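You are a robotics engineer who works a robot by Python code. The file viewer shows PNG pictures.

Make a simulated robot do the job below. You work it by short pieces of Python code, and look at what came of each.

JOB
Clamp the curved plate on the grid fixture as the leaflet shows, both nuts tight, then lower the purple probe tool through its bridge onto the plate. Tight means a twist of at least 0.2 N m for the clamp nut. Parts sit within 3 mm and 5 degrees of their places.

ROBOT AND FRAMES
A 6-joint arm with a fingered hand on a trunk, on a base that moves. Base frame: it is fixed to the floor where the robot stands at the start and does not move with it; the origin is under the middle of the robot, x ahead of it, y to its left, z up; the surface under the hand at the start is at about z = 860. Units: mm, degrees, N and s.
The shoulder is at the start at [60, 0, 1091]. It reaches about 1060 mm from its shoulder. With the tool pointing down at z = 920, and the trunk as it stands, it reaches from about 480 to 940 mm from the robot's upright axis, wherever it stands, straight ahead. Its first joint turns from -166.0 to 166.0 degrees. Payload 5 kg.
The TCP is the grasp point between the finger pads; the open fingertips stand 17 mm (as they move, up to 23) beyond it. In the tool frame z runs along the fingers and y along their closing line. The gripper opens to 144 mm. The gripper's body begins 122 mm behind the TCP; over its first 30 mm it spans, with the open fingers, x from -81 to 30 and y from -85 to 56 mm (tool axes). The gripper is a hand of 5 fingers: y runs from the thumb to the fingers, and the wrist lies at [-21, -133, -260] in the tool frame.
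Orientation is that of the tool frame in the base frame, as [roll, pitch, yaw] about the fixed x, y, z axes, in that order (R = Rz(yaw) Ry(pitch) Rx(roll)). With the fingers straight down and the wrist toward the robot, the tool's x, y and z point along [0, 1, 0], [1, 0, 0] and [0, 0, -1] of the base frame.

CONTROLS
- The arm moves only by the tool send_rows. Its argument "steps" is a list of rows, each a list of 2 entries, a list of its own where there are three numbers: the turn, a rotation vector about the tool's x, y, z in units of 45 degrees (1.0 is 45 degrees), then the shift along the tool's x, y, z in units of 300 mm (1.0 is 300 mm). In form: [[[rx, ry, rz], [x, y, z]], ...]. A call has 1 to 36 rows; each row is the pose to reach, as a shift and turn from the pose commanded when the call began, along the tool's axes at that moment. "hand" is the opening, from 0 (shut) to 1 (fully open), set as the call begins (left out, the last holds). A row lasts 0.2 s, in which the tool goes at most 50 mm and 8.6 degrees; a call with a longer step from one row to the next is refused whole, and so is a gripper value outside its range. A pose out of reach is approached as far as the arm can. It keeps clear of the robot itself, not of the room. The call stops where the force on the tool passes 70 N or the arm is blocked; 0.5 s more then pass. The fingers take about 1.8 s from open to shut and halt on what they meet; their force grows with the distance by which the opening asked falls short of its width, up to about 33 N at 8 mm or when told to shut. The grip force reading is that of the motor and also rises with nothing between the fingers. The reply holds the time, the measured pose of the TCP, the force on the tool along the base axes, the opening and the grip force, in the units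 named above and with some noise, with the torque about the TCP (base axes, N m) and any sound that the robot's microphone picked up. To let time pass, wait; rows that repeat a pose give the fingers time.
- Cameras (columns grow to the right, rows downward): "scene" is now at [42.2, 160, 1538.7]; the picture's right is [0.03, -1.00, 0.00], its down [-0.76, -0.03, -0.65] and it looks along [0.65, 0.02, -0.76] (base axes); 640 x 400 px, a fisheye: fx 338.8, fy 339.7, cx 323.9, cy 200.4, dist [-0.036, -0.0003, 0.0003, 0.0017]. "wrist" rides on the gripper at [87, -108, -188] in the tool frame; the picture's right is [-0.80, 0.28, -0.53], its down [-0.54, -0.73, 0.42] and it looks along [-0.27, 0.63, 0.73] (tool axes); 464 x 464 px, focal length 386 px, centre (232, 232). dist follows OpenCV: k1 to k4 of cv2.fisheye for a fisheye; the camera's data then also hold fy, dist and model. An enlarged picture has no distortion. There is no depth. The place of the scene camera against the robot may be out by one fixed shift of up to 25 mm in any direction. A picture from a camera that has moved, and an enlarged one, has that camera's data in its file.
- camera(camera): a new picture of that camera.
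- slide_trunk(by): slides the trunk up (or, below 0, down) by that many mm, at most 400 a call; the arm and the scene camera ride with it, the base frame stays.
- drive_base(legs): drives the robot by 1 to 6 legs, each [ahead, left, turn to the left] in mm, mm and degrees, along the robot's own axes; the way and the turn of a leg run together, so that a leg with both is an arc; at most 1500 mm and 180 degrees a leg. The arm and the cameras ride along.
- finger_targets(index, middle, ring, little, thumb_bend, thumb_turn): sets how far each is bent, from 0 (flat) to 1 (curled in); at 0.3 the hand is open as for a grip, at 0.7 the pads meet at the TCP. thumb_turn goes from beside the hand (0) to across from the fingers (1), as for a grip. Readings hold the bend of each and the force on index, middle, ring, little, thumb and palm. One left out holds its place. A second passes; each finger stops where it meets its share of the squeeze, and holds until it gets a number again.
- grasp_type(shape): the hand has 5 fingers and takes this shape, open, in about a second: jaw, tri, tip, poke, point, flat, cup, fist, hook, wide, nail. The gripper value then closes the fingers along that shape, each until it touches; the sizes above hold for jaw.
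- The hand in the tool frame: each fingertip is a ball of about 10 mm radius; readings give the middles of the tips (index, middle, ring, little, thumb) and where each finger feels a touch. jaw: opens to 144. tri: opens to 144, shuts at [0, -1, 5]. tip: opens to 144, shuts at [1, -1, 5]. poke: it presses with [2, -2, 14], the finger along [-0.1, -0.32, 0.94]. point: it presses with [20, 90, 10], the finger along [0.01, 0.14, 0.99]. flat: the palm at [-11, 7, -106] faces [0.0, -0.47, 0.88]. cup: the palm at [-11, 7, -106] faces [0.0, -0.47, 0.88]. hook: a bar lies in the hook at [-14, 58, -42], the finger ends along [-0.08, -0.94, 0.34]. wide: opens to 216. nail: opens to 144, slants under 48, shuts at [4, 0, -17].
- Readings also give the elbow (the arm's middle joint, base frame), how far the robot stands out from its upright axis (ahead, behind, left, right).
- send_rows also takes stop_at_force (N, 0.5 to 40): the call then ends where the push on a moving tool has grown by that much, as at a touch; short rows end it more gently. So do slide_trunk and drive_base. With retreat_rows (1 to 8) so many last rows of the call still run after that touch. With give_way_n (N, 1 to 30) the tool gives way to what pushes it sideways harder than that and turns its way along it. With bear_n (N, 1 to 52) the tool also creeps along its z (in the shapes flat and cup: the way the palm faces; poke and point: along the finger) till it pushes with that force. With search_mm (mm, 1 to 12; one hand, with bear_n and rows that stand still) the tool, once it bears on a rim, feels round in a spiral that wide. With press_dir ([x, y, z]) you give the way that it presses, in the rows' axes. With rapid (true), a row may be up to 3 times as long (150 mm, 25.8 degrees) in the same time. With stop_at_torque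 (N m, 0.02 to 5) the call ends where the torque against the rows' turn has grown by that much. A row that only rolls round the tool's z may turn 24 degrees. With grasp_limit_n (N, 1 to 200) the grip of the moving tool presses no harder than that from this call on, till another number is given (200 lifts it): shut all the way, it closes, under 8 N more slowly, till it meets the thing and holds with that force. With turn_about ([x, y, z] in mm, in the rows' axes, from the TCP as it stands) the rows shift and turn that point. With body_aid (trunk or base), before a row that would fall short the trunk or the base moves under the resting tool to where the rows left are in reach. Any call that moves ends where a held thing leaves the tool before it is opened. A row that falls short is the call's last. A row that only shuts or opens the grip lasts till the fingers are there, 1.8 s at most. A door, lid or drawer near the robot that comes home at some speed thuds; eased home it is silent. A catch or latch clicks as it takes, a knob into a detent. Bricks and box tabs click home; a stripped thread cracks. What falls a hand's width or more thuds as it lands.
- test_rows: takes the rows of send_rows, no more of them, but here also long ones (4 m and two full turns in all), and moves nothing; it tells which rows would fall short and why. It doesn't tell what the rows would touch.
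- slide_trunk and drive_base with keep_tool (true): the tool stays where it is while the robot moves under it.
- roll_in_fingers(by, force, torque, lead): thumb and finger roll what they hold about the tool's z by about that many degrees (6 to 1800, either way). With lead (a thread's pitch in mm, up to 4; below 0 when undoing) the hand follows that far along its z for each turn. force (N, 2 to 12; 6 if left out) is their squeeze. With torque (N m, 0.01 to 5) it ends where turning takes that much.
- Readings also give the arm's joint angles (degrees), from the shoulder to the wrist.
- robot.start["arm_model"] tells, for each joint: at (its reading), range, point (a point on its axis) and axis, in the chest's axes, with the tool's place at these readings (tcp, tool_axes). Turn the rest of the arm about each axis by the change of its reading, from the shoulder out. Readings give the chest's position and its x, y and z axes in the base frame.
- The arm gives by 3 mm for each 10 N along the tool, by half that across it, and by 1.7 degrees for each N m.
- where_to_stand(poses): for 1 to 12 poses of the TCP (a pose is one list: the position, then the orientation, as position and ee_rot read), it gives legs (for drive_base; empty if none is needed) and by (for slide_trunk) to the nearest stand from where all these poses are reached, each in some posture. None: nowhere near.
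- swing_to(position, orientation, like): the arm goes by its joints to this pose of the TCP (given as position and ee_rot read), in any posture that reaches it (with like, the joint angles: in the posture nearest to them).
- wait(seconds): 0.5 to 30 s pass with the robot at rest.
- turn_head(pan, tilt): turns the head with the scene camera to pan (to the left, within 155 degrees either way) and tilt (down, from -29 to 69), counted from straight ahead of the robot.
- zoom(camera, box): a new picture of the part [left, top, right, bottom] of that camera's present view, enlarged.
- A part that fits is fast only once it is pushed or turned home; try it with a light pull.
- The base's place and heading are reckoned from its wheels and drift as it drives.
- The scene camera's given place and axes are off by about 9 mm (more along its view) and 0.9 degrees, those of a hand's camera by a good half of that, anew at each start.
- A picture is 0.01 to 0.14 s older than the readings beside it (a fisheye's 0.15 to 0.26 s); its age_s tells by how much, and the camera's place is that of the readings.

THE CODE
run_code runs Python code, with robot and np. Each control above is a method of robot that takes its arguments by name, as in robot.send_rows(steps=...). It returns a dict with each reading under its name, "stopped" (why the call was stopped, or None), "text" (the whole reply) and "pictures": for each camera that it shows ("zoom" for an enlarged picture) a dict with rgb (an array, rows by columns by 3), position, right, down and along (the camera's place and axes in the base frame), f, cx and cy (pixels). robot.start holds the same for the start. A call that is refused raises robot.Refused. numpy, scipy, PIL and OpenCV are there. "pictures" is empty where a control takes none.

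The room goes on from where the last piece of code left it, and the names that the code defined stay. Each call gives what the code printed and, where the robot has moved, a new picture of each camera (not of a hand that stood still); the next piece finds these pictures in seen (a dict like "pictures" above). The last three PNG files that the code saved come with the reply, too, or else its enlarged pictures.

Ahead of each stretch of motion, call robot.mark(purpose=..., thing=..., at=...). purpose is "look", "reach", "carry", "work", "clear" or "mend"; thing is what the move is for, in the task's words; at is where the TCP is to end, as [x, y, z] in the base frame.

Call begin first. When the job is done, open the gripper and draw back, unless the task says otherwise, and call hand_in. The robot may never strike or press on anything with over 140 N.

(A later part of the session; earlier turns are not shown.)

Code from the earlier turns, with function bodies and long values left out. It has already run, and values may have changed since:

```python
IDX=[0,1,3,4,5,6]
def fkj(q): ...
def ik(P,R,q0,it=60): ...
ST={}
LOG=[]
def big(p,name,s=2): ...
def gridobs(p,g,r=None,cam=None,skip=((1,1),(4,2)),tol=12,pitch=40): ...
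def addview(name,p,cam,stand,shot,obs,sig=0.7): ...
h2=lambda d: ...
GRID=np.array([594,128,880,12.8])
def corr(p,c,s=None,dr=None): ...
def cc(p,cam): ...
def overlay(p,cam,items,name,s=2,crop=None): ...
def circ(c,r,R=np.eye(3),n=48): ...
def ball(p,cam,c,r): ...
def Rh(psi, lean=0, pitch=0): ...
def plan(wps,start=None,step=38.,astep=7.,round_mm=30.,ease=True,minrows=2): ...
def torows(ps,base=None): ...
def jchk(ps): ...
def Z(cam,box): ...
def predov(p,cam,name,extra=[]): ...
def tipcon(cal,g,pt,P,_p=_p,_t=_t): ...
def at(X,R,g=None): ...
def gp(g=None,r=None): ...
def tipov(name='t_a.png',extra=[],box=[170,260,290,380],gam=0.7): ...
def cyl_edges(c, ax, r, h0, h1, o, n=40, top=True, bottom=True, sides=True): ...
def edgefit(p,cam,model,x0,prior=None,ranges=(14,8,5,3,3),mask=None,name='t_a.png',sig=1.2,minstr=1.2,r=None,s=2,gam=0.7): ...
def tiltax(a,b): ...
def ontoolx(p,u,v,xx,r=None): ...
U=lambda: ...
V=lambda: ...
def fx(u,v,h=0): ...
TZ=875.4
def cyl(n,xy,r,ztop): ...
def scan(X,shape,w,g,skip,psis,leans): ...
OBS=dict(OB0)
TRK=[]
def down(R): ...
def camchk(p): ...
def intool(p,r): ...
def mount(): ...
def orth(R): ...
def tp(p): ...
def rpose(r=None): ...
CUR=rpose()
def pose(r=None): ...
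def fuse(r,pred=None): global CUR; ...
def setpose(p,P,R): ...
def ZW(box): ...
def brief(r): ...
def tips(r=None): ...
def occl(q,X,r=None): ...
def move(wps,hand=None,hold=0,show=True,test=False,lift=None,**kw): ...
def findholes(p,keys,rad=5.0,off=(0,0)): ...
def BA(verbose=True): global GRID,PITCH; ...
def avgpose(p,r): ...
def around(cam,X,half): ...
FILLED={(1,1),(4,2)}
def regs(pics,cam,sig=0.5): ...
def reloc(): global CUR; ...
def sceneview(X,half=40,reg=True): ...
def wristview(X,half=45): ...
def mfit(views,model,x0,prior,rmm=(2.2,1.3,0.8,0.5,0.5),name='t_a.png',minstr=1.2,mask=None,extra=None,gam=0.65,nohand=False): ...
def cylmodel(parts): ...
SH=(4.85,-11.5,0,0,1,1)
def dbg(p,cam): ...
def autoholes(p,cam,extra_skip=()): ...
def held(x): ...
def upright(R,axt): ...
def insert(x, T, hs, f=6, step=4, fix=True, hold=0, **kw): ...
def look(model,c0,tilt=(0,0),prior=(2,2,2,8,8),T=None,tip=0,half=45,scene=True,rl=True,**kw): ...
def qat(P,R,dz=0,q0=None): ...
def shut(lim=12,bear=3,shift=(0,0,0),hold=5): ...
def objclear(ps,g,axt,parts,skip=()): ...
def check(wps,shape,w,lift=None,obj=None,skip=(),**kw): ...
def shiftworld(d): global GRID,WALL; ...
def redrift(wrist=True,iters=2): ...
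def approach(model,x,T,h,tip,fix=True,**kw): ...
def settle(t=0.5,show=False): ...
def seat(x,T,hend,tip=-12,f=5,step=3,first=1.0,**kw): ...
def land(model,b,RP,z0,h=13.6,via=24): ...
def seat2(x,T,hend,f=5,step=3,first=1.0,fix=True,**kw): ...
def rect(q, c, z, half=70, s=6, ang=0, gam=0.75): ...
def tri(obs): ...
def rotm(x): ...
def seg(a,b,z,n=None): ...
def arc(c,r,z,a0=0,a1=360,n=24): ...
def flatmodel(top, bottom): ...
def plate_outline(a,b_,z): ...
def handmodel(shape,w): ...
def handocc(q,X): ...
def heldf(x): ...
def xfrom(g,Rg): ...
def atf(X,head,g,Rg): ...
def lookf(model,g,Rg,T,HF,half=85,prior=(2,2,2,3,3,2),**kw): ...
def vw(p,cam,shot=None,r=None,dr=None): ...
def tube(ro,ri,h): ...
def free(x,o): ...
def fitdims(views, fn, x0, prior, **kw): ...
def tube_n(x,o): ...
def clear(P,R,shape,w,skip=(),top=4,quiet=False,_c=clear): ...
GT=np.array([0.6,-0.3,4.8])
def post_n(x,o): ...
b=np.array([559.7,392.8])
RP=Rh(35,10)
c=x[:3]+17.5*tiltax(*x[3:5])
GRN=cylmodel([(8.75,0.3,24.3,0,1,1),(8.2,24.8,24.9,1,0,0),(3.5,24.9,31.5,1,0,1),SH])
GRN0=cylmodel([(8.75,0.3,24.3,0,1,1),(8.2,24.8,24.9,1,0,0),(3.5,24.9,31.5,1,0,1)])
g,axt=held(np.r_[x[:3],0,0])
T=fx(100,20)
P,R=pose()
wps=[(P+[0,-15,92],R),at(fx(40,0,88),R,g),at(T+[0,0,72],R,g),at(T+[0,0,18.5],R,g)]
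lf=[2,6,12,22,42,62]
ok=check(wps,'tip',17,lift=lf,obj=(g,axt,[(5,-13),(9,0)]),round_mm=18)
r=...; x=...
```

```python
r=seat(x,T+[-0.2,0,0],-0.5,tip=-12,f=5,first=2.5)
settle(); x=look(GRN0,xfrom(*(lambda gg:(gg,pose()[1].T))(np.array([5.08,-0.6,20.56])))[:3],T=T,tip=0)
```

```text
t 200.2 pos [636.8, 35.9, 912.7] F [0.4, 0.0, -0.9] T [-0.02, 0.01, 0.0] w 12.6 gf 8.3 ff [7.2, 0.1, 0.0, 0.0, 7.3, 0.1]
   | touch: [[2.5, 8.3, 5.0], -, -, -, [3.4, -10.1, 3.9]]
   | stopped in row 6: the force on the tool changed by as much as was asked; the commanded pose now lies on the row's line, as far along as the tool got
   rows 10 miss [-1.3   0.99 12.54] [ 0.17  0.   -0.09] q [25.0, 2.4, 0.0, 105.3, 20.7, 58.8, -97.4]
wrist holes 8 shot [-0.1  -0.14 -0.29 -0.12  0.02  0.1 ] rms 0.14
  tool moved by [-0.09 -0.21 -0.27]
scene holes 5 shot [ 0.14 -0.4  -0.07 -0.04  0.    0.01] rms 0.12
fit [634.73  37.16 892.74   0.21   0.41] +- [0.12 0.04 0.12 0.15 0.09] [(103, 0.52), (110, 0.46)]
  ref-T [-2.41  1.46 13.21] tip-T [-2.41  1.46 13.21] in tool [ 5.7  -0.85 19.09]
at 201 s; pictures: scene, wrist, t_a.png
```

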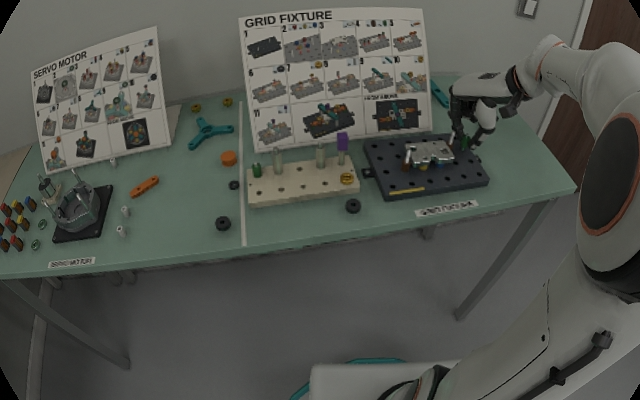

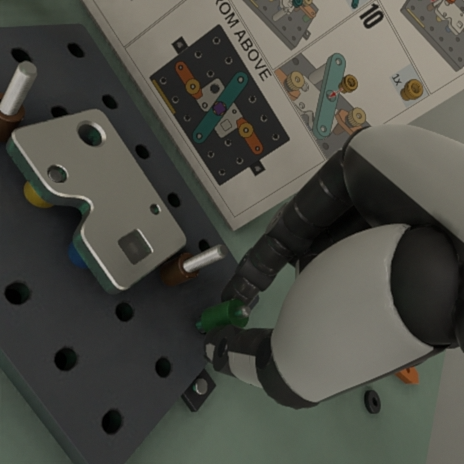

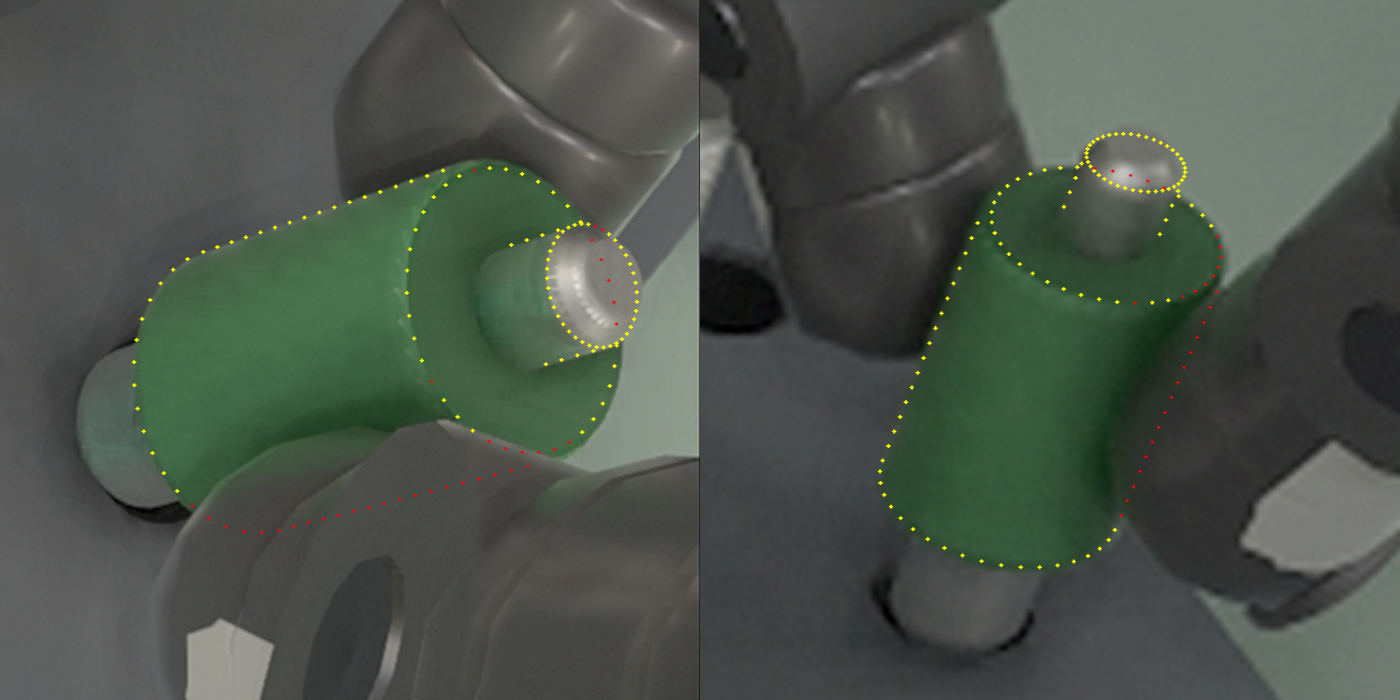

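```python
g=np.array([5.7,-0.85,19.09]); P,R=pose(); d=T-x[:3]; d[2]=0; d*=0.85
robot.mark(purpose='carry',thing='green post',at=[float(v) for v in at(T,R,g)[0]])
r=move([(P+[0,0,1.6]+0.3*d,R),(P+d+[0,0,1.6],R),(P+d+[0,0,-13.2],R)],step=2.5,round_mm=0.5,stop_at_force=4)
settle(); x=look(GRN0,gp(g),T=T,tip=0)
```

```text
t 202.8 pos [639.5, 34.1, 900.3] F [-0.6, 0.2, 1.8] T [0.05, -0.01, 0.01] w 12.6 gf 8.1 ff [7.5, 0.0, 0.1, 0.1, 7.8, 0.1]
   | touch: [[3.1, 7.7, 5.4], -, -, -, [3.0, -9.9, 3.8]]
   rows 10 miss [ 0.35 -0.17  0.49] [ 0.09 -0.05 -0.04] q [25.0, 3.4, 0.0, 106.0, 22.1, 57.1, -98.3]
wrist holes 9 shot [ 0.21 -0.05 -0.35 -0.07  0.01  0.06] rms 0.155
  tool moved by [ 0.24 -0.09 -0.32]
scene holes 5 shot [-0.11 -0.15  0.02 -0.05  0.01 -0.01] rms 0.065
fit [637.43  35.81 880.66  -1.18  -0.24] +- [0.13 0.04 0.13 0.15 0.09] [(107, 0.53), (108, 0.28)]
  ref-T [0.3  0.11 1.13] tip-T [0.3  0.11 1.13] in tool [ 5.83 -0.76 18.3 ]
at 203 s; pictures: scene, wrist, t_a.png
```

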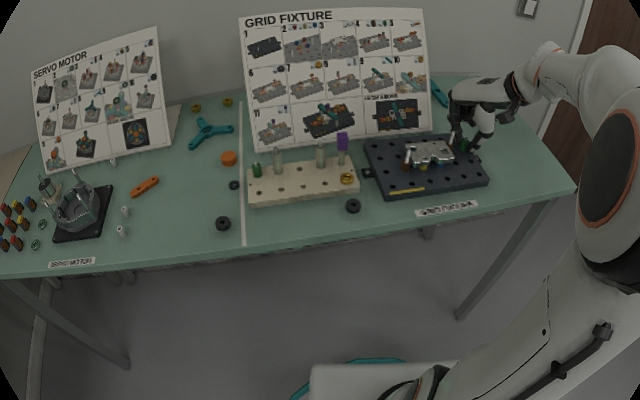

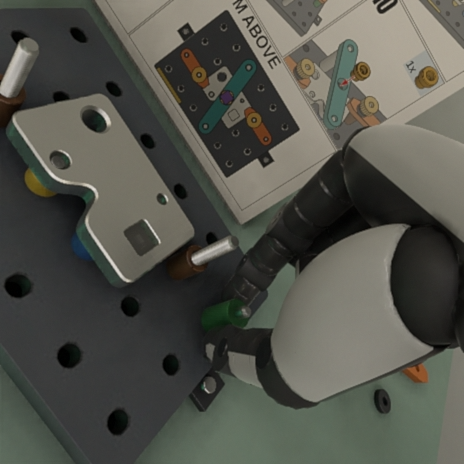

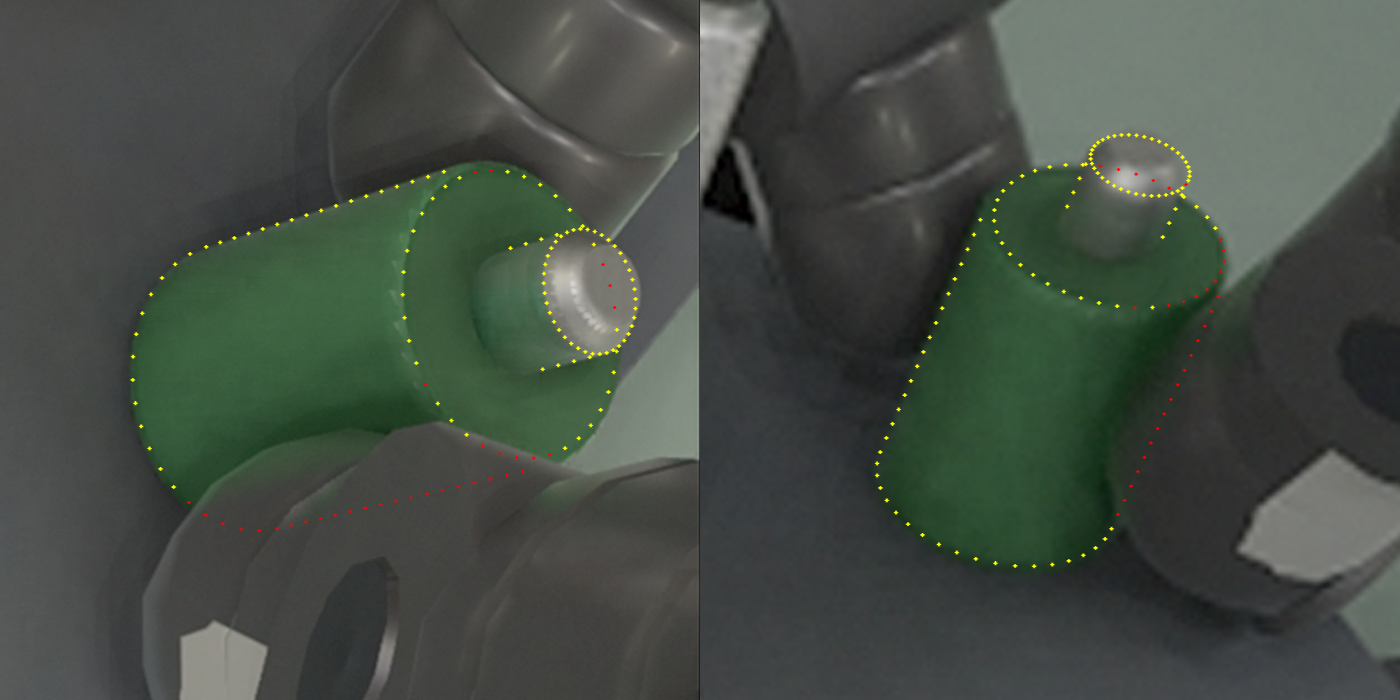

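```python
FILLED.add((5,2)); cyl('gR',fx(100,20),8.8,GRID[2]+25.6); cyl('gR_',fx(100,20),3.6,GRID[2]+33)
b=np.array([540.8,474.2]); RP=Rh(35,10); P,R=pose()
wps=[(P+[-12,25,80],R),at([b[0]+4,b[1]-110,TZ+108],RP),at([b[0],b[1],TZ+90],RP),at([b[0],b[1],TZ+36],RP)]
lf=[0,1,6,18,38,60]
ok=check(wps,'tip',28,lift=lf,skip=('g1','gR'),round_mm=20)
if ok:
    robot.mark(purpose='clear',thing='green post',at=[float(v) for v in P+[0,0,60]])
    move([],lift=lf,hand=0.2)
    robot.mark(purpose='reach',thing='second green post',at=[float(v) for v in at([b[0],b[1],TZ+17.5],RP)[0]])
    move(wps,round_mm=20)
    settle()
    x=look(GRN0,[b[0],b[1],TZ],prior=(2,2,.25,.5,.5),rl=False,scene=False); print(x[:3]-gp())
```

```text
hand (20.5, 'p1', 'th0') at 69 / 73 end (20.5, 'p1', 'th0') obj None
q min [-38. -17.  99. -27.  42. -98.   0.] max [ 25.   4. 114.  22.  66.  -1.   0.] end [-38.  -6. 114. -27.  42.  -1.   0.]
22 every row is in reach
t 205.8 pos [638.3, 33.9, 960.4] F [0.2, -0.3, 0.4] T [-0.01, 0.03, 0.04] w 27.9 gf 0.0 ff [0.1, 0.0, 0.0, 0.0, 0.0, 0.0]
   rows 6 miss [-0.61 -0.07  0.36] [-0.01 -0.   -0.05] q [25.1, 1.5, 0.0, 99.6, 15.8, 65.4, -94.9]
t 209.7 pos [539.4, 473.3, 914.8] F [0.2, 0.1, -0.1] T [0.0, 0.0, -0.01] w 28.0 gf 0.0 ff [0.0, 0.1, 0.1, 0.1, 0.1, 0.0]
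   rows 16 miss [-0.75 -0.64 -0.72] [-0.15 -0.05 -0.06] q [-38.0, -6.3, 0.0, 114.3, -28.1, 42.1, -0.6]
fit [542.29 473.21 875.99  -0.08  -0.04] +- [0.16 0.05 0.22 0.14 0.09] [(131, 0.43)]
[  2.57  -0.02 -34.39]
at 210 s; pictures: scene, wrist, t_a.png
```

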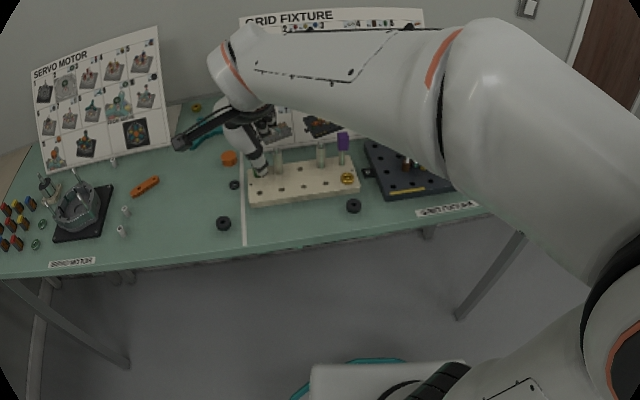

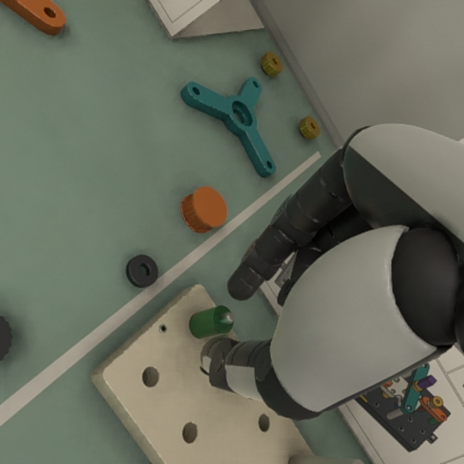

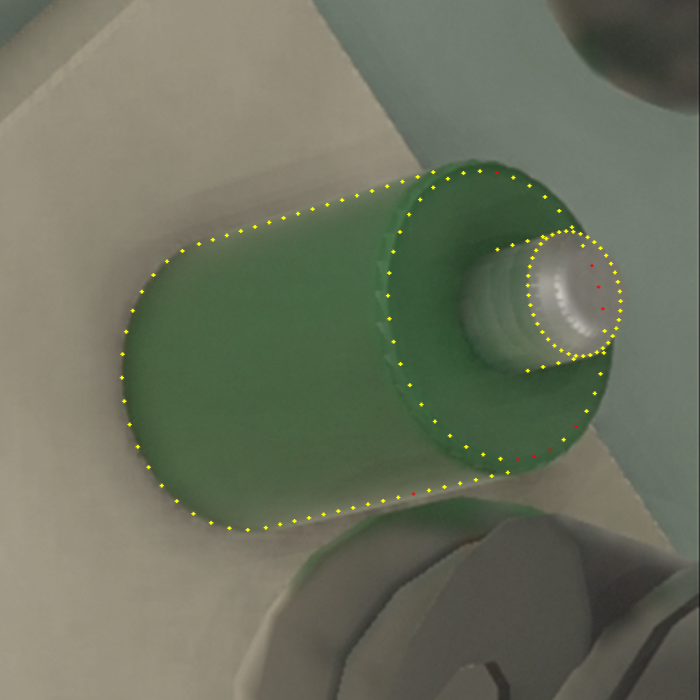

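```python
def keep(n,box=None):
    q=cc(ZW(box) if box else setpose(seen['wrist'],*CUR),'wrist'); q['cam']='wrist'; ST[n]=q; return q
keep('w7_nuts',[230,40,340,150]); keep('w7_wash',[105,235,180,310]); keep('w7_full'); keep('w7_clL',[0,0,90,90])
c=np.r_[x[:2]+[-0.6,0.3],TZ+17.5]
robot.mark(purpose='reach',thing='second green post',at=[float(v) for v in at(c,RP)[0]])
move([at(c+[0,0,11],RP),at(c,RP)],step=6,round_mm=3,stop_at_force=3)
r=shut(lim=7,bear=0)
print(r['stopped'],r['gripper_width'],tips()[[0,4]]-c)
x=look(GRN0,np.r_[x[:2],TZ],prior=(2,2,.3,2,2),rl=False,scene=False); print(x[:3]-gp())
for n in ('g1','g1_'): OBS.pop(n,None)
g,axt=held(np.r_[x[:3],0,0]); T=fx(-100,-20); P,R=pose()
wps=[(P+[-6,-15,92],R),at(T+[-2,60,88],R,g),at(T+[0,0,72],R,g),at(T+[0,0,16],R,g)]
lf=[2,6,12,22,42,62]
ok=check(wps,'tip',17,lift=lf,obj=(g,axt,[(5,-13),(9,0)]),round_mm=18)
if ok and 13<r['gripper_width']<18 and np.hypot(*(x[:2]-gp()[:2]))<2.5:
    robot.mark(purpose='carry',thing='second green post',at=[float(v) for v in at(T,R,g)[0]])
    r=move(wps,lift=lf,round_mm=18,grasp_limit_n=9)
    settle()
    x=look(GRN,gp(g),T=T,tip=-12)
```

```text
t 212.1 pos [541.9, 476.2, 895.5] F [0.6, 0.6, 0.6] T [0.0, 0.0, -0.02] w 28.0 gf 0.0 ff [0.0, 0.0, 0.0, 0.0, 0.1, 0.0]
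   rows 6 miss [ 0.05  1.16 -1.12] [ 0.11  0.02 -0.09] q [-37.7, -5.4, 0.0, 116.0, -27.6, 38.7, 1.1]
t 214.4 pos [542.1, 475.7, 895.6] F [0.5, 0.7, -0.2] T [0.01, -0.03, 0.0] w 12.2 gf 7.1 ff [6.8, 0.1, 0.0, 0.0, 6.7, 0.0]
   | mean force: [-0.04, -0.16, 0.09]
   | touch: [[2.0, 7.6, 5.6], -, -, -, [1.0, -10.1, 3.7]]
   rows 6 miss [ 0.12  0.33 -0.51] [ 0.06  0.01 -0.05] q [-37.6, -5.4, 0.0, 116.0, -27.5, 38.7, 0.9]
None 12.2 [[ 12.43  10.5   -2.38]
 [-15.65  -9.55  -0.02]]
fit [541.92 475.27 876.29  -0.74  -0.39] +- [0.22 0.05 0.26 0.17 0.11] [(106, 0.75)]
[  0.05   0.26 -14.98]
hand (17.9, 'p1', 'ring0') at 0 / 50 end (18.5, 'sleeveL', 'th0') obj (17.6, 'probe')
q min [-38. -19. 108. -27.  39. -65.   0.] max [  1.  -5. 125.  11.  54.   1.   0.] end [  1. -18. 125.  11.  46. -65.   0.]
17 every row is in reach
at 214 s; pictures: scene, wrist, t_a.png
```

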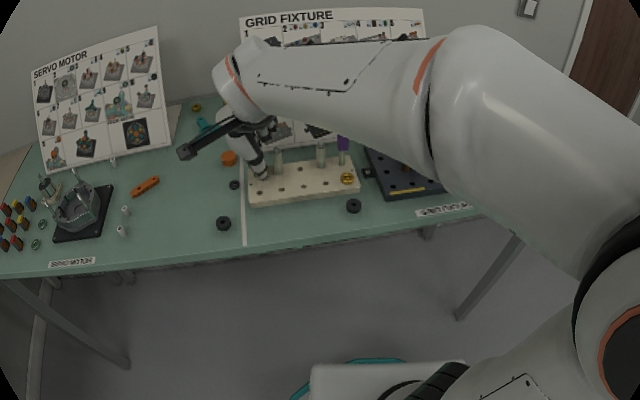

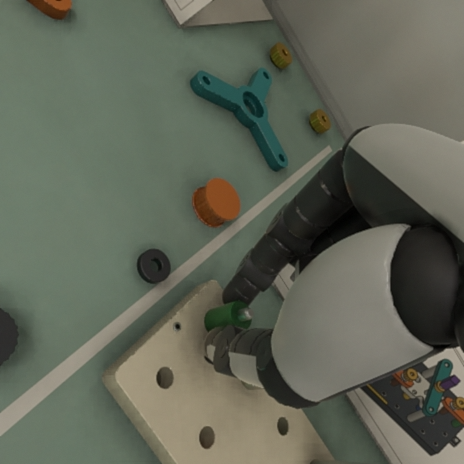

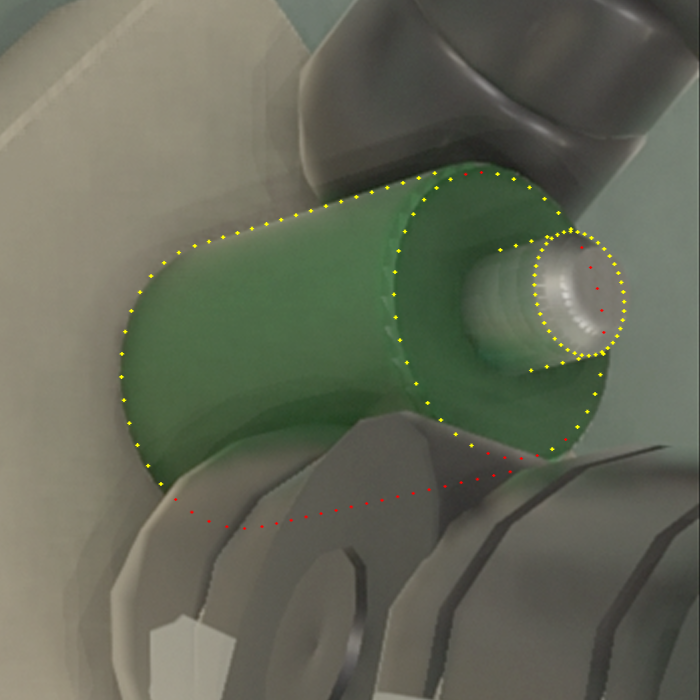

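```python
robot.mark(purpose='carry',thing='second green post',at=[float(v) for v in at(T,R,g)[0]])
r=move(wps,lift=lf,round_mm=18,grasp_limit_n=9)
settle()
x=look(GRN,gp(g),T=T,tip=-12)
```

```text
t 218.3 pos [555.0, 221.7, 917.8] F [-0.4, -0.6, -0.8] T [-0.01, 0.02, 0.0] w 11.4 gf 8.8 ff [8.2, 0.0, 0.0, 0.1, 8.2, 0.0]
   | touch: [[2.1, 8.7, 5.7], -, -, -, [0.7, -9.1, 4.2]]
   rows 17 miss [ 0.8  -0.02  1.23] [-0.04  0.02  0.07] q [1.0, -17.8, 0.0, 124.3, 10.2, 46.3, -64.4]
wrist holes 3 shot [ 0.58 -0.29  0.46 -0.05 -0.08  0.03] rms 0.12
  tool moved by [ 0.85 -0.37  0.72]
scene holes 2 shot [ 0.03 -0.15  0.02 -0.03 -0.01 -0.03] rms 0.05
fit [553.44 221.9  900.2   -0.13   1.53] +- [0.24 0.05 0.28 0.11 0.07] [(128, 0.72), (51, 0.73)]
  ref-T [ 0.11  0.25 20.66] tip-T [ 0.13 -0.07  8.67] in tool [ 4.54 -1.59 16.58]
at 219 s; pictures: scene, wrist, t_a.png
```

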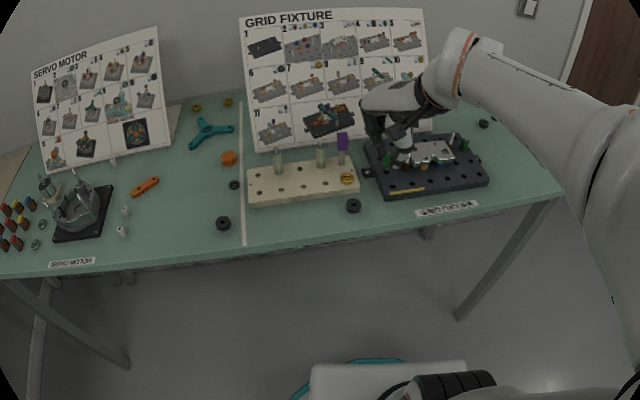

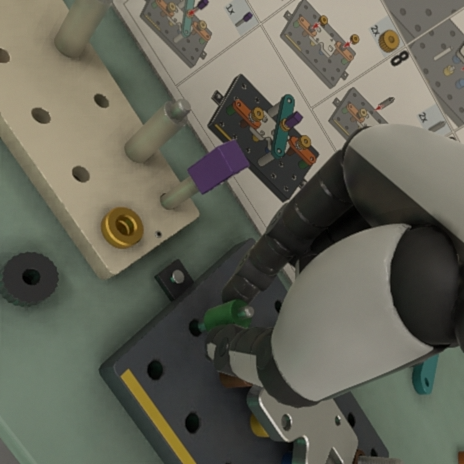

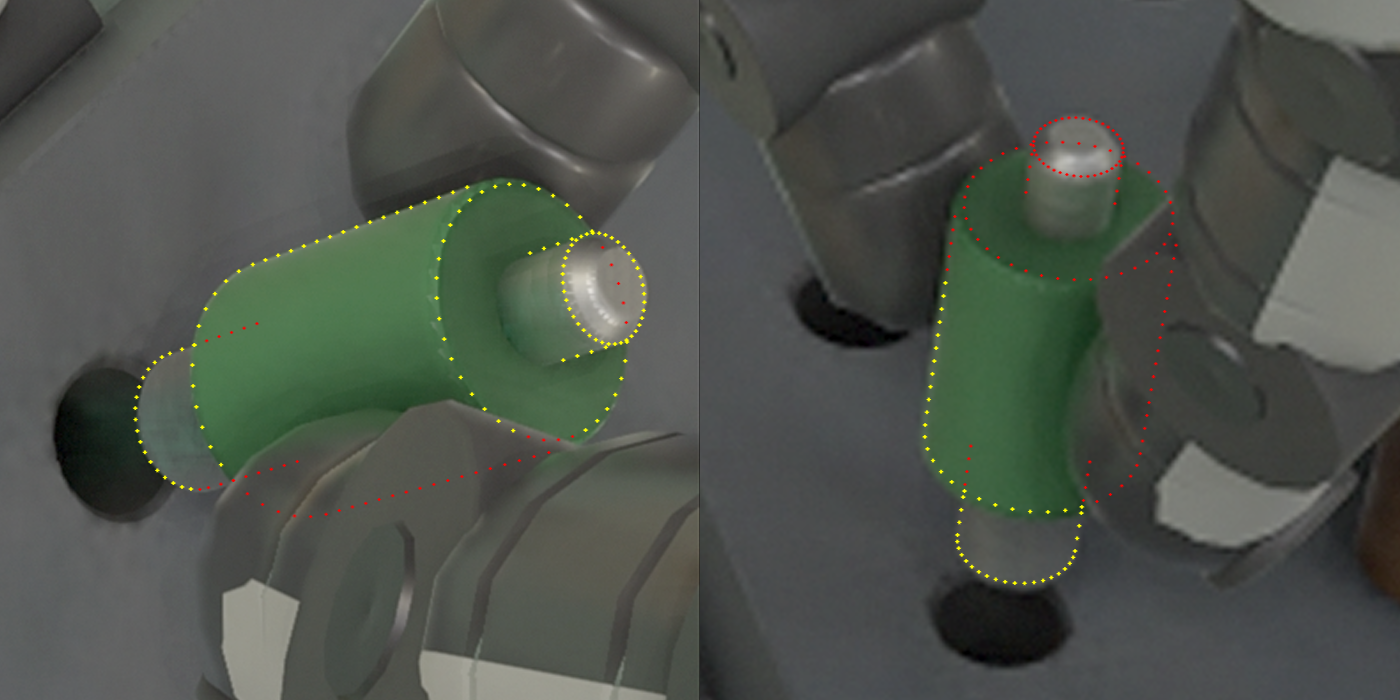

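```python
def gpost(x,o):
    r_=x[5]; return cylmodel([(r_,0.3,24.3,0,1,1),(r_-0.5,24.8,24.9,1,0,0),(x[6],24.9,31.5,1,0,1),SH])(x,o)
gpost.vis=GRN.vis
P,R=pose(); gexp=np.array([3.8,-0.2,19.5]); c0=gp(gexp)
vs=[wristview(c0),sceneview(c0)]
x=mfit(vs,gpost,np.r_[c0,0,1,8.9,3.6],(2,2,2,4,4,.5,.5),extra=lambda y:(R.T@(y[:3]-P)-gexp)/[2,0.15,0.15])
print(x[:3]-T,x[:3]-12*tiltax(*x[3:5])-T,R.T@(x[:3]-P))
```

```text
scene holes 2 shot [ 0.01 -0.15  0.03 -0.03 -0.01 -0.03] rms 0.02
fit [555.66 221.32 897.55   0.65   1.38   9.01   3.55] +- [0.1  0.03 0.11 0.09 0.06 0.02 0.02] [(125, 0.49), (54, 0.39)]
[ 2.33 -0.33 18.01] [ 2.19 -0.62  6.02] [ 3.28 -0.1  19.49]
at 219 s; pictures: t_a.png
```

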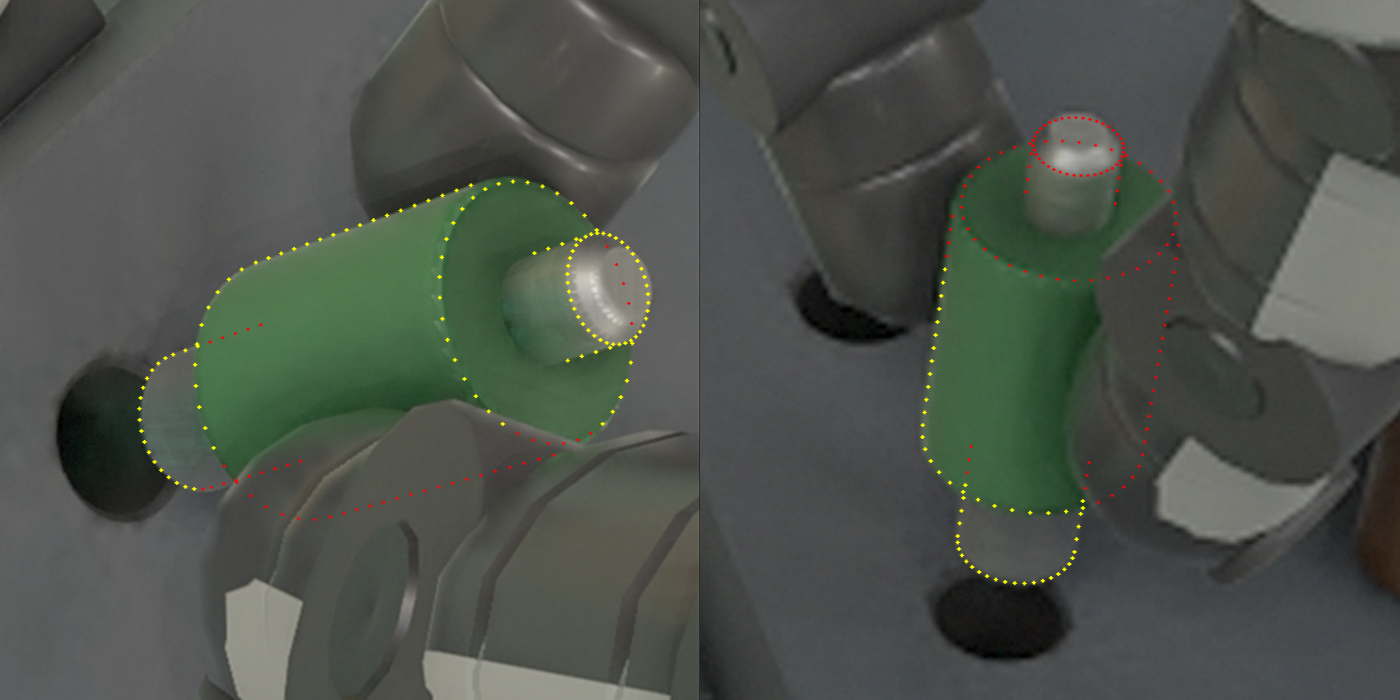

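```python
GRN=cylmodel([(9,0.3,24.3,0,1,1),(8.5,24.8,24.9,1,0,0),(3.55,24.9,31.5,1,0,1),SH]); GRN0=cylmodel([(9,0.3,24.3,0,1,1),(8.5,24.8,24.9,1,0,0),(3.55,24.9,31.5,1,0,1)])
x=x[:5]; g=R.T@(x[:3]-P); d=T-(x[:3]-12*tiltax(*x[3:5])); d[2]=0; d*=0.7
r=move([(P+d-[0,0,4.2],R),(P+d-[0,0,18.3],R)],step=2.8,round_mm=0.5,stop_at_force=4)
settle(); P,R=pose(); x=look(GRN0,gp(g),T=T,tip=0,extra=lambda y:(pose()[1].T@(y[:3]-pose()[0])-g)/[2,0.4,1])
```

```text
t 220.4 pos [551.6, 221.8, 911.8] F [-0.8, 0.4, 0.6] T [-0.01, 0.01, -0.02] w 11.9 gf 8.8 ff [9.2, 0.0, 0.0, 0.1, 9.2, 0.0]
   | touch: [[1.3, 8.5, 5.0], -, -, -, [1.2, -10.6, 5.2]]
   | stopped in row 5: the force on the tool changed by as much as was asked; the commanded pose now lies on the row's line, as far along as the tool got
   rows 9 miss [-2.51 -0.12 12.79] [0.03 0.09 0.01] q [1.1, -18.1, 0.0, 125.5, 11.0, 45.4, -64.8]
wrist holes 3 shot [ 0.37 -0.1  -0.1  -0.   -0.03  0.03] rms 0.155
  tool moved by [ 0.46 -0.04 -0.02]
scene holes 2 shot [-0.   -0.16  0.03 -0.03 -0.01 -0.03] rms 0.02
fit [551.77 221.75 891.98   2.14   0.52] +- [0.24 0.05 0.27 0.17 0.1 ] [(102, 0.47), (23, 0.25)]
  ref-T [-1.56  0.09 12.45] tip-T [-1.56  0.09 12.45] in tool [ 3.59 -0.3  19.47]
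at 221 s; pictures: scene, wrist, t_a.png
```

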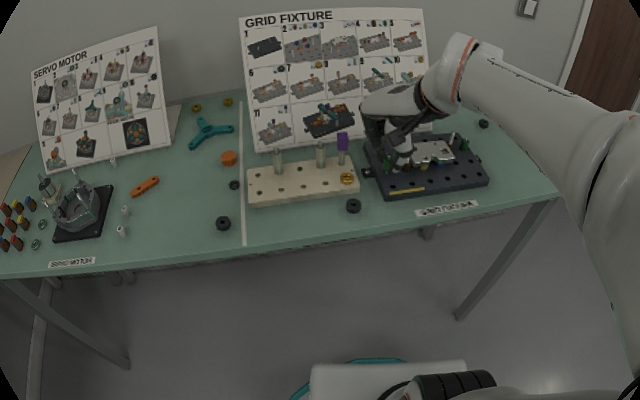

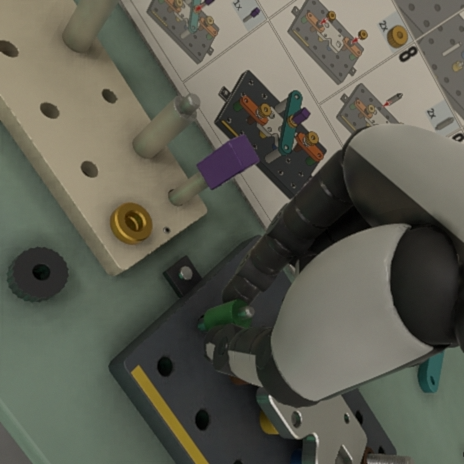

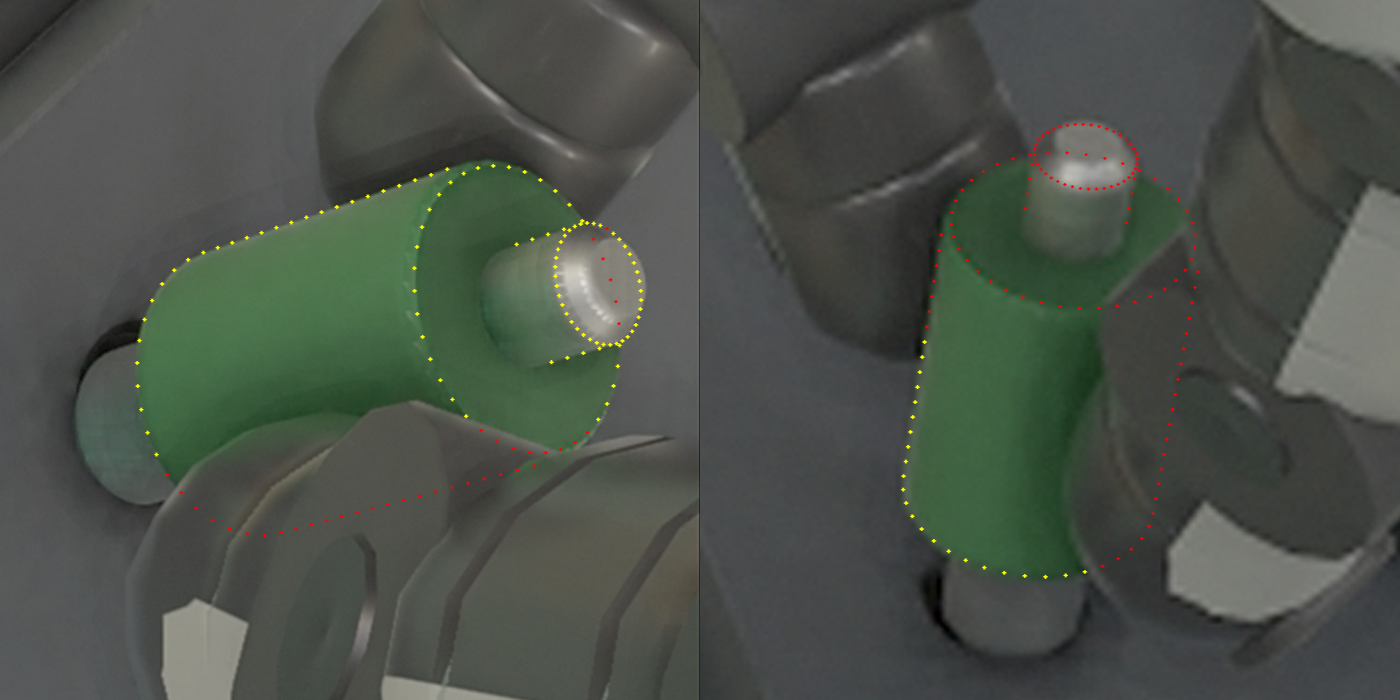

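```python
XS=x.copy()
rows=[]
idx={id(l):k for k,l in enumerate(LOG)}
for t_ in TRK:
    r=t_['r']; k=idx[id(r)]; prev=[l for l in LOG[:k] if 'position' in l][-1]
    q=np.array(prev['joint angles']); C=np.array(r['chest position']); A=np.array(r['chest axes']).T; Q=[]
    P0,R0_=rpose(prev); q,e=ik(A.T@(P0-C),A.T@R0_,q,40); Q.append(q[IDX].copy())
    for P_,R_ in t_['ps']:
        q,e=ik(A.T@(P_-C),A.T@R_,q,40); Q.append(q[IDX].copy())
    Pa,Ra=rpose(r); qa,e=ik(A.T@(Pa-C),A.T@Ra,q,40)
    Q=np.array(Q); rows.append(dict(t=r['time'] if 'time' in r else None,Q=Q,qa=qa[IDX],stop=bool(r['stopped']),miss=Pa-t_['ps'][-1][0],d=t_['ps'][-1][0]-P0,F=r.get('force')))
np.set_printoptions(linewidth=220,precision=2,suppress=True)
for w in rows[-48:]:
    Q=w['Q']; print(w['t'],'S' if w['stop'] else ' ','d',w['d'].round(1),'miss',w['miss'].round(1),'| dq',(Q[-1]-Q[0])[:3].round(2),'last',(Q[-1]-Q[max(0,len(Q)-4)])[:3].round(2),'err',(w['qa']-Q[-1]).round(2))
```

```text
Traceback (most recent call last):
  File "code117", line 9, in <module>
    for P_,R_ in t_['ps']:
                 ~~^^^^^^
KeyError: 'ps'
at 221 s; pictures: none, as the robot has not moved
```

```python
rows=[]
for t_ in TRK:
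    if 'ps' not in t_: continue
    r=t_['r']; k=idx[id(r)]; prev=[l for l in LOG[:k] if 'position' in l][-1]
    q=np.array(prev['joint angles']); C=np.array(r['chest position']); A=np.array(r['chest axes']).T; Q=[]
    P0,R0_=rpose(prev); q,e=ik(A.T@(P0-C),A.T@R0_,q,40); Q.append(q[IDX].copy())
    for P_,R_ in t_['ps']:
        q,e=ik(A.T@(P_-C),A.T@R_,q,40); Q.append(q[IDX].copy())
    Pa,Ra=rpose(r); qa,e=ik(A.T@(Pa-C),A.T@Ra,q,40)
    Q=np.array(Q); rows.append(dict(t=r.get('time'),Q=Q,qa=qa[IDX],stop=bool(r['stopped']),miss=Pa-t_['ps'][-1][0],d=t_['ps'][-1][0]-P0,F=r.get('force')))
np.set_printoptions(linewidth=220,precision=2,suppress=True)
for w in rows:
    Q=w['Q']; print(w['t'],'S' if w['stop'] else ' ','d',w['d'].round(1),'miss',w['miss'].round(1),'| dq',(Q[-1]-Q[0])[:3].round(2),'last',(Q[-1]-Q[max(0,len(Q)-4)])[:3].round(2),'err',(w['qa']-Q[-1])[:3].round(2))
print(LOG[-1].keys())
```

```text
17] last [ 0.82  2.65 -3.17] err [ 0.02 -0.04  0.05]
None   d [ 0.5 -0.9 -2.2] miss [-0.7 -0.3 -0.6] | dq [-0.04  0.26 -0.01] last [ 0.05  0.29 -0.03] err [0.17 0.06 0.08]
None   d [  1.4   0.1 -13. ] miss [0.3 0.3 2.2] | dq [-0.19  1.39  0.56] last [0.   0.46 0.26] err [ 0.09 -0.14 -0.12]
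None   d [-0.2 -1.  39.7] miss [-1.4 -0.  -0.3] | dq [ 0.   -3.6  -2.58] last [-0.   -3.46 -2.54] err [ 0.2  -0.15  0.29]
None   d [-103.9  273.    69.2] miss [1.4 0.  0.4] | dq [-54.4  -25.15  12.76] last [-13.33   0.14  -0.31] err [-0.29  0.18 -0.18]
None   d [ -1.2  -0.9 -22.7] miss [-1.1  0.  -1.5] | dq [0.39 1.12 2.52] last [-0.    0.49  0.8 ] err [0.14 0.06 0.08]
None   d [ 0.9 -0.   0.7] miss [ 0.4  0.4 -1.8] | dq [-0.03  0.02 -0.07] last [0. 0. 0.] err [0.12 0.27 0.07]
None   d [0. 0. 7.] miss [-0.6  0.4  0.1] | dq [ 0.01 -0.46 -0.72] last [ 0.01 -0.46 -0.72] err [-0.16 -0.01 -0.04]
None   d [ 114.8 -312.8   16.4] miss [-115.3  312.2   -1.2] | dq [55.67 10.68 -9.16] last [1.97 5.73 2.28] err [-55.62 -11.71   7.64]
None   d [ 110.7 -312.1    2. ] miss [-2.2 -1.1 -0.2] | dq [ 45.03  11.13 -10.07] last [1.96 5.2  1.81] err [ 0.24 -0.36  0.43]
None   d [ 2.9 -0.2 -4.5] miss [-0.7  1.8  0.4] | dq [-1.21  1.17 -1.38] last [-1.21  1.17 -1.38] err [ 0.04 -0.21  0.28]
None   d [  0.7  -1.7 -14.4] miss [1.3 1.1 0.5] | dq [0.13 1.01 1.11] last [0.   0.25 0.37] err [-0.14  0.13 -0.19]
None   d [-0.2 -1.3 35.6] miss [0.3 0.6 0.5] | dq [ 0.13 -1.85 -3.41] last [-0.   -1.83 -3.31] err [-0.04  0.   -0.05]
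None   d [-107.6  272.4  -23.4] miss [ 0.5  1.6 -0. ] | dq [-34.71 -10.09  11.69] last [-7.15  2.85  2.61] err [-0.58  0.39 -0.54]
None   d [  0.7  -1.1 -18.7] miss [ 0.5 -1.6 -1.5] | dq [0.51 1.05 2.01] last [0.   0.49 0.77] err [ 0.43  0.24 -0.03]
None   d [-0.5  1.4  0.8] miss [-0.7 -0.5 -1. ] | dq [-0.34 -0.14  0.03] last [0. 0. 0.] err [ 0.08 -0.02  0.14]
None   d [0. 0. 7.] miss [-1.1 -0.3 -0.8] | dq [ 0.   -0.44 -0.67] last [ 0.   -0.44 -0.67] err [ 0.01 -0.22  0.35]
None   d [  58.9 -241.    14.1] miss [-1.2  0.1 -0.7] | dq [34.13  5.09 -6.99] last [1.89 3.81 3.53] err [-0.1  -0.24  0.3 ]
None   d [  0.4  -0.3 -15.8] miss [-0.5  0.4  0.6] | dq [-0.04  1.04  1.3 ] last [0.   0.26 0.41] err [ 0.03 -0.21  0.17]
None   d [ 0.2 -0.6 37.6] miss [ 2.  -0.6  0.3] | dq [-0.02 -1.82 -3.87] last [-0.   -1.86 -3.7 ] err [ 0.1   0.32 -0.28]
None   d [-47.7 200.6 -23.1] miss [0.6 1.  2.3] | dq [-30.04  -8.91  12.79] last [-5.64  2.49  3.46] err [-0.06 -0.02 -0.27]
None   d [  0.4   0.2 -18.5] miss [ 0.1 -0.9  0.7] | dq [-0.1   1.32  1.64] last [-0.    0.51  0.74] err [ 0.32  0.03 -0.16]
None   d [ 0.3  0.8 -0.4] miss [-0.4 -1.2 -1.2] | dq [-0.2   0.06  0.03] last [0. 0. 0.] err [0.27 0.02 0.15]
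None   d [0. 0. 7.] miss [ 0.5  0.7 -2.5] | dq [ 0.01 -0.47 -0.67] last [ 0.01 -0.47 -0.67] err [-0.28  0.31  0.06]
None   d [  56.3 -238.7   17.2] miss [-0.1  1.  -2.2] | dq [ 36.47   9.37 -10.33] last [1.64 5.14 2.09] err [0.02 0.03 0.4 ]
None S d [  1.3  -1.1 -15.4] miss [0.4 0.1 6.7] | dq [-1.32  1.67 -0.4 ] last [0.   0.28 0.41] err [-0.11 -0.33 -0.74]
None   d [-0.8  0.1 37. ] miss [-0.6  0.7 -1.1] | dq [-0.   -1.95 -3.61] last [-0.   -1.84 -3.68] err [-0.04 -0.11  0.3 ]
None   d [-80.6 519.2 -30. ] miss [-0.3 -1.2  1.2] | dq [-59.9   21.61 -21.26] last [-3.02  5.66 -2.18] err [ 0.1  -0.28  0.23]
None S d [ -1.8  -0.7 -30.4] miss [-0.7  0.4 12.7] | dq [0.11 1.88 1.8 ] last [-0.    0.42  0.7 ] err [-0.01 -0.74 -0.84]
None   d [ -1.7  -1.9 -12.3] miss [1.9 1.6 1.6] | dq [0.05 0.22 1.51] last [-0.    0.26  0.43] err [-0.01  0.29 -0.6 ]
None   d [-1.5 -0.7 -5.3] miss [ 0.8 -1.6 -3.7] | dq [-0.04  0.02  0.75] last [0. 0. 0.] err [0.18 0.12 0.39]
None   d [0. 0. 0.] miss [-1.4 -0.6 -0.8] | dq [0. 0. 0.] last [0. 0. 0.] err [-0.16 -0.09  0.12]
None   d [0. 0. 7.] miss [0.8 1.8 1.3] | dq [ 0.   -0.37 -0.56] last [ 0.   -0.37 -0.56] err [-0.03  0.14 -0.29]
None   d [  92.9 -491.6   80.2] miss [ 2.2 -0.1 -0.8] | dq [ 48.   -23.12  13.47] last [ 5.07  5.65 -3.8 ] err [-0.06  0.32 -0.16]
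None   d [ -3.4   0.5 -43.2] miss [-0.4  0.8 -0.8] | dq [0.66 1.88 4.02] last [-0.    0.72  1.99] err [-0.11 -0.17  0.34]
None   d [  0.2  -0.7 -12.8] miss [-0.6 -0.7  1. ] | dq [0.07 0.66 1.21] last [0.   0.21 0.43] err [ 0.21 -0.18  0.07]
None   d [ 0.5  0.3 57.9] miss [ 0.3 -0.5 -1.1] | dq [-0.1  -2.   -6.39] last [-0.   -1.71 -5.51] err [0.1  0.08 0.09]
None   d [ -24.2 -346.8  -34.2] miss [0.3 0.1 1.2] | dq [ 39.51  26.86 -25.4 ] last [ 2.72  5.3  -1.47] err [-0.08  0.13 -0.4 ]
None   d [ -0.7  -1.8 -29.2] miss [ 1.5  0.1 -0.9] | dq [0.22 0.96 2.92] last [0.   0.44 1.18] err [-0.17  0.31 -0.35]
None   d [ 0.1 -0.7  0.2] miss [-0.8  0.4 -0.6] | dq [ 0.05  0.05 -0.07] last [0. 0. 0.] err [ 0.03 -0.07  0.16]
None   d [ 52.3 296.3  77.6] miss [-1.9  0.9 -1.1] | dq [-27.73 -16.55   9.48] last [-5.02 -1.32  3.86] err [-0.01 -0.33  0.52]
None   d [ 1.2 -0.4 -8.2] miss [-0.1 -0.4 -0.3] | dq [-0.01  0.36  0.77] last [0.   0.08 0.48] err [0.05 0.02 0.01]
None   d [  0.1   0.2 -46.3] miss [1.1 0.1 0.1] | dq [-0.02  1.4   5.01] last [0.   0.29 0.76] err [-0.07  0.16 -0.2 ]
None   d [ 0.5 -0.1 61.6] miss [-0.2  0.5  1. ] | dq [-0.   -1.62 -6.89] last [-0.   -1.4  -6.06] err [-0.06 -0.16  0.06]
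None   d [-34.1 737.1 -57.3] miss [ 0.7 -1.1 -0.4] | dq [-76.96  41.9  -50.34] last [-0.46  9.16 -7.9 ] err [-0.06 -0.08  0.21]
None   d [-33.   43.9   0.4] miss [ 0.4 -0.1  1.6] | dq [  3.81  10.8  -18.39] last [ 0.34  2.3  -2.03] err [ 0.09 -0.06 -0.06]
None   d [ -1.4  -1.3 -28.9] miss [-1.7  1.3 -0.8] | dq [-0.1  -1.65  6.8 ] last [-0.   -0.36  1.93] err [-0.22  0.2  -0.31]
None   d [ 0.9 -0.9  0.1] miss [-0.9  0.9 -0.1] | dq [ 0.11 -0.1   0.18] last [0. 0. 0.] err [-0.11  0.11 -0.19]
None   d [   2.1 -671.3   79. ] miss [-0.5 -2.6  0.4] | dq [ 60.37 -66.52  78.03] last [6.85 2.55 1.02] err [ 0.44  0.1  -0.17]
None   d [ -0.3   2.  -11.6] miss [-0.2  0.3 -2.5] | dq [-0.28  0.13  1.52] last [-0.    0.08  0.47] err [-0.07 -0.    0.35]
None   d [ -0.3  -0.2 -44.5] miss [0.5 1.  0.2] | dq [0.04 1.38 5.09] last [0.   0.3  0.81] err [-0.18  0.04 -0.07]
None   d [-0.5 -0.4 61.2] miss [-1.6 -3.1  0.3] | dq [ 0.02 -1.75 -7.14] last [-0.   -1.43 -6.36] err [ 0.47 -0.31  0.26]
None   d [  0.  213.1 -46.8] miss [0.1 2.3 2.6] | dq [-36.12   5.15   2.  ] last [-1.09  1.99  5.63] err [-0.15  0.27 -0.71]
None   d [ -0.3  -3.1 -21.1] miss [ 0.8 -0.4 -0.6] | dq [0.23 0.38 2.75] last [0.   0.38 0.92] err [0.28 0.01 0.14]
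None   d [-0.4  0.2  0.3] miss [ 0.4 -0.2 -0.4] | dq [-0.14 -0.   -0.07] last [0. 0. 0.] err [0.14 0.01 0.08]
None   d [  77.7 -356.8   21.8] miss [2.7 0.2 2.4] | dq [ 50.56  12.44 -16.12] last [0.62 2.34 4.9 ] err [-0.1   0.38 -0.76]
None S d [ -3.   -0.5 -21. ] miss [-1.3  1.  12.5] | dq [0.14 0.3  2.62] last [0.   0.17 0.43] err [ 0.03 -0.68 -0.99]
None   d [  1.9  -1.5 -13.6] miss [ 0.7 -0.3  1. ] | dq [0.02 0.87 0.92] last [0.   0.15 0.37] err [ 0.1   0.06 -0.16]
None   d [ 0.1  0.  59.5] miss [-1.2 -0.1  0.7] | dq [-0.06 -1.62 -6.58] last [-0.   -1.42 -6.  ] err [ 0.05 -0.22  0.14]
None   d [-97.4 440.7 -44.2] miss [-1.5 -1.3 -1.4] | dq [-62.8   -8.01  14.64] last [-1.05  2.11  5.3 ] err [-0.21 -0.18  0.37]
None   d [  2.3   0.6 -17.2] miss [ 0.1  2.3 -2.2] | dq [0.36 0.94 1.53] last [-0.    0.32  0.77] err [-0.18  0.28  0.06]
None   d [-0.  -1.2  1.1] miss [ 0.2  0.7 -1. ] | dq [ 0.09 -0.14 -0.03] last [0. 0. 0.] err [-0.02  0.11  0.04]
None   d [  11.3 -254.    19.7] miss [ 1.6 -0.   2.5] | dq [ 38.75 -12.87   9.  ] last [1.26 1.27 6.68] err [-0.01  0.23 -0.56]
None S d [ -1.3  -0.1 -17.6] miss [-2.5 -0.1 12.8] | dq [-0.01  0.39  2.21] last [0.   0.18 0.48] err [ 0.06 -0.87 -1.13]
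dict_keys(['stopped', 'text', 'time_s', 'position', 'ee_rot', 'contact_force', 'mean force', 'ft_torque', 'gripper_width', 'gripper_force', 'shape', 'bend', 'finger forces', 'fingertips', 'touch', 'joint angles', 'elbow', 'trunk travel left (down, up)', 'robot x, y, heading', 'stands out', 'chest position', 'chest axes', 'head pan, tilt'])
at 221 s; pictures: none, as the robot has not moved
```

```python
x=XS; P,R=pose(); g=R.T@(x[:3]-P); d=np.array([1.7,0,0])
r=move([(P+[0,0,1.2]+0.6*d,R),(P+d+[0,0,0.8],R),(P+d+[0,0,-12.6],R)],step=3,round_mm=0.5,stop_at_force=4)
settle(); P,R=pose(); x=look(GRN0,gp(g),T=T,tip=0,extra=lambda y:(pose()[1].T@(y[:3]-pose()[0])-g)/[2,0.4,1])
```

```text
t 222.8 pos [555.1, 222.2, 899.6] F [-0.3, -0.2, 1.5] T [0.04, -0.06, 0.02] w 11.9 gf 9.1 ff [9.5, 0.0, 0.0, 0.0, 9.1, 0.1]
   | touch: [[1.1, 8.0, 5.7], -, -, -, [2.2, -9.7, 3.9]]
   rows 8 miss [0.64 0.22 0.21] [ 0.03 -0.03 -0.05] q [1.1, -17.3, 0.0, 126.6, 12.6, 43.3, -65.5]
wrist holes 4 shot [-0.19 -0.47 -0.27 -0.05  0.03  0.02] rms 0.17
  tool moved by [-0.26 -0.55 -0.31]
scene holes 2 shot [ 0.05 -0.17  0.02 -0.03 -0.01 -0.03] rms 0.085
fit [554.14 221.42 880.07   0.33   0.76] +- [0.25 0.05 0.28 0.16 0.1 ] [(101, 0.51), (17, 0.25)]
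  ref-T [ 0.81 -0.23  0.54] tip-T [ 0.81 -0.23  0.54] in tool [ 3.32 -0.33 18.82]
at 223 s; pictures: scene, wrist, t_a.png
```

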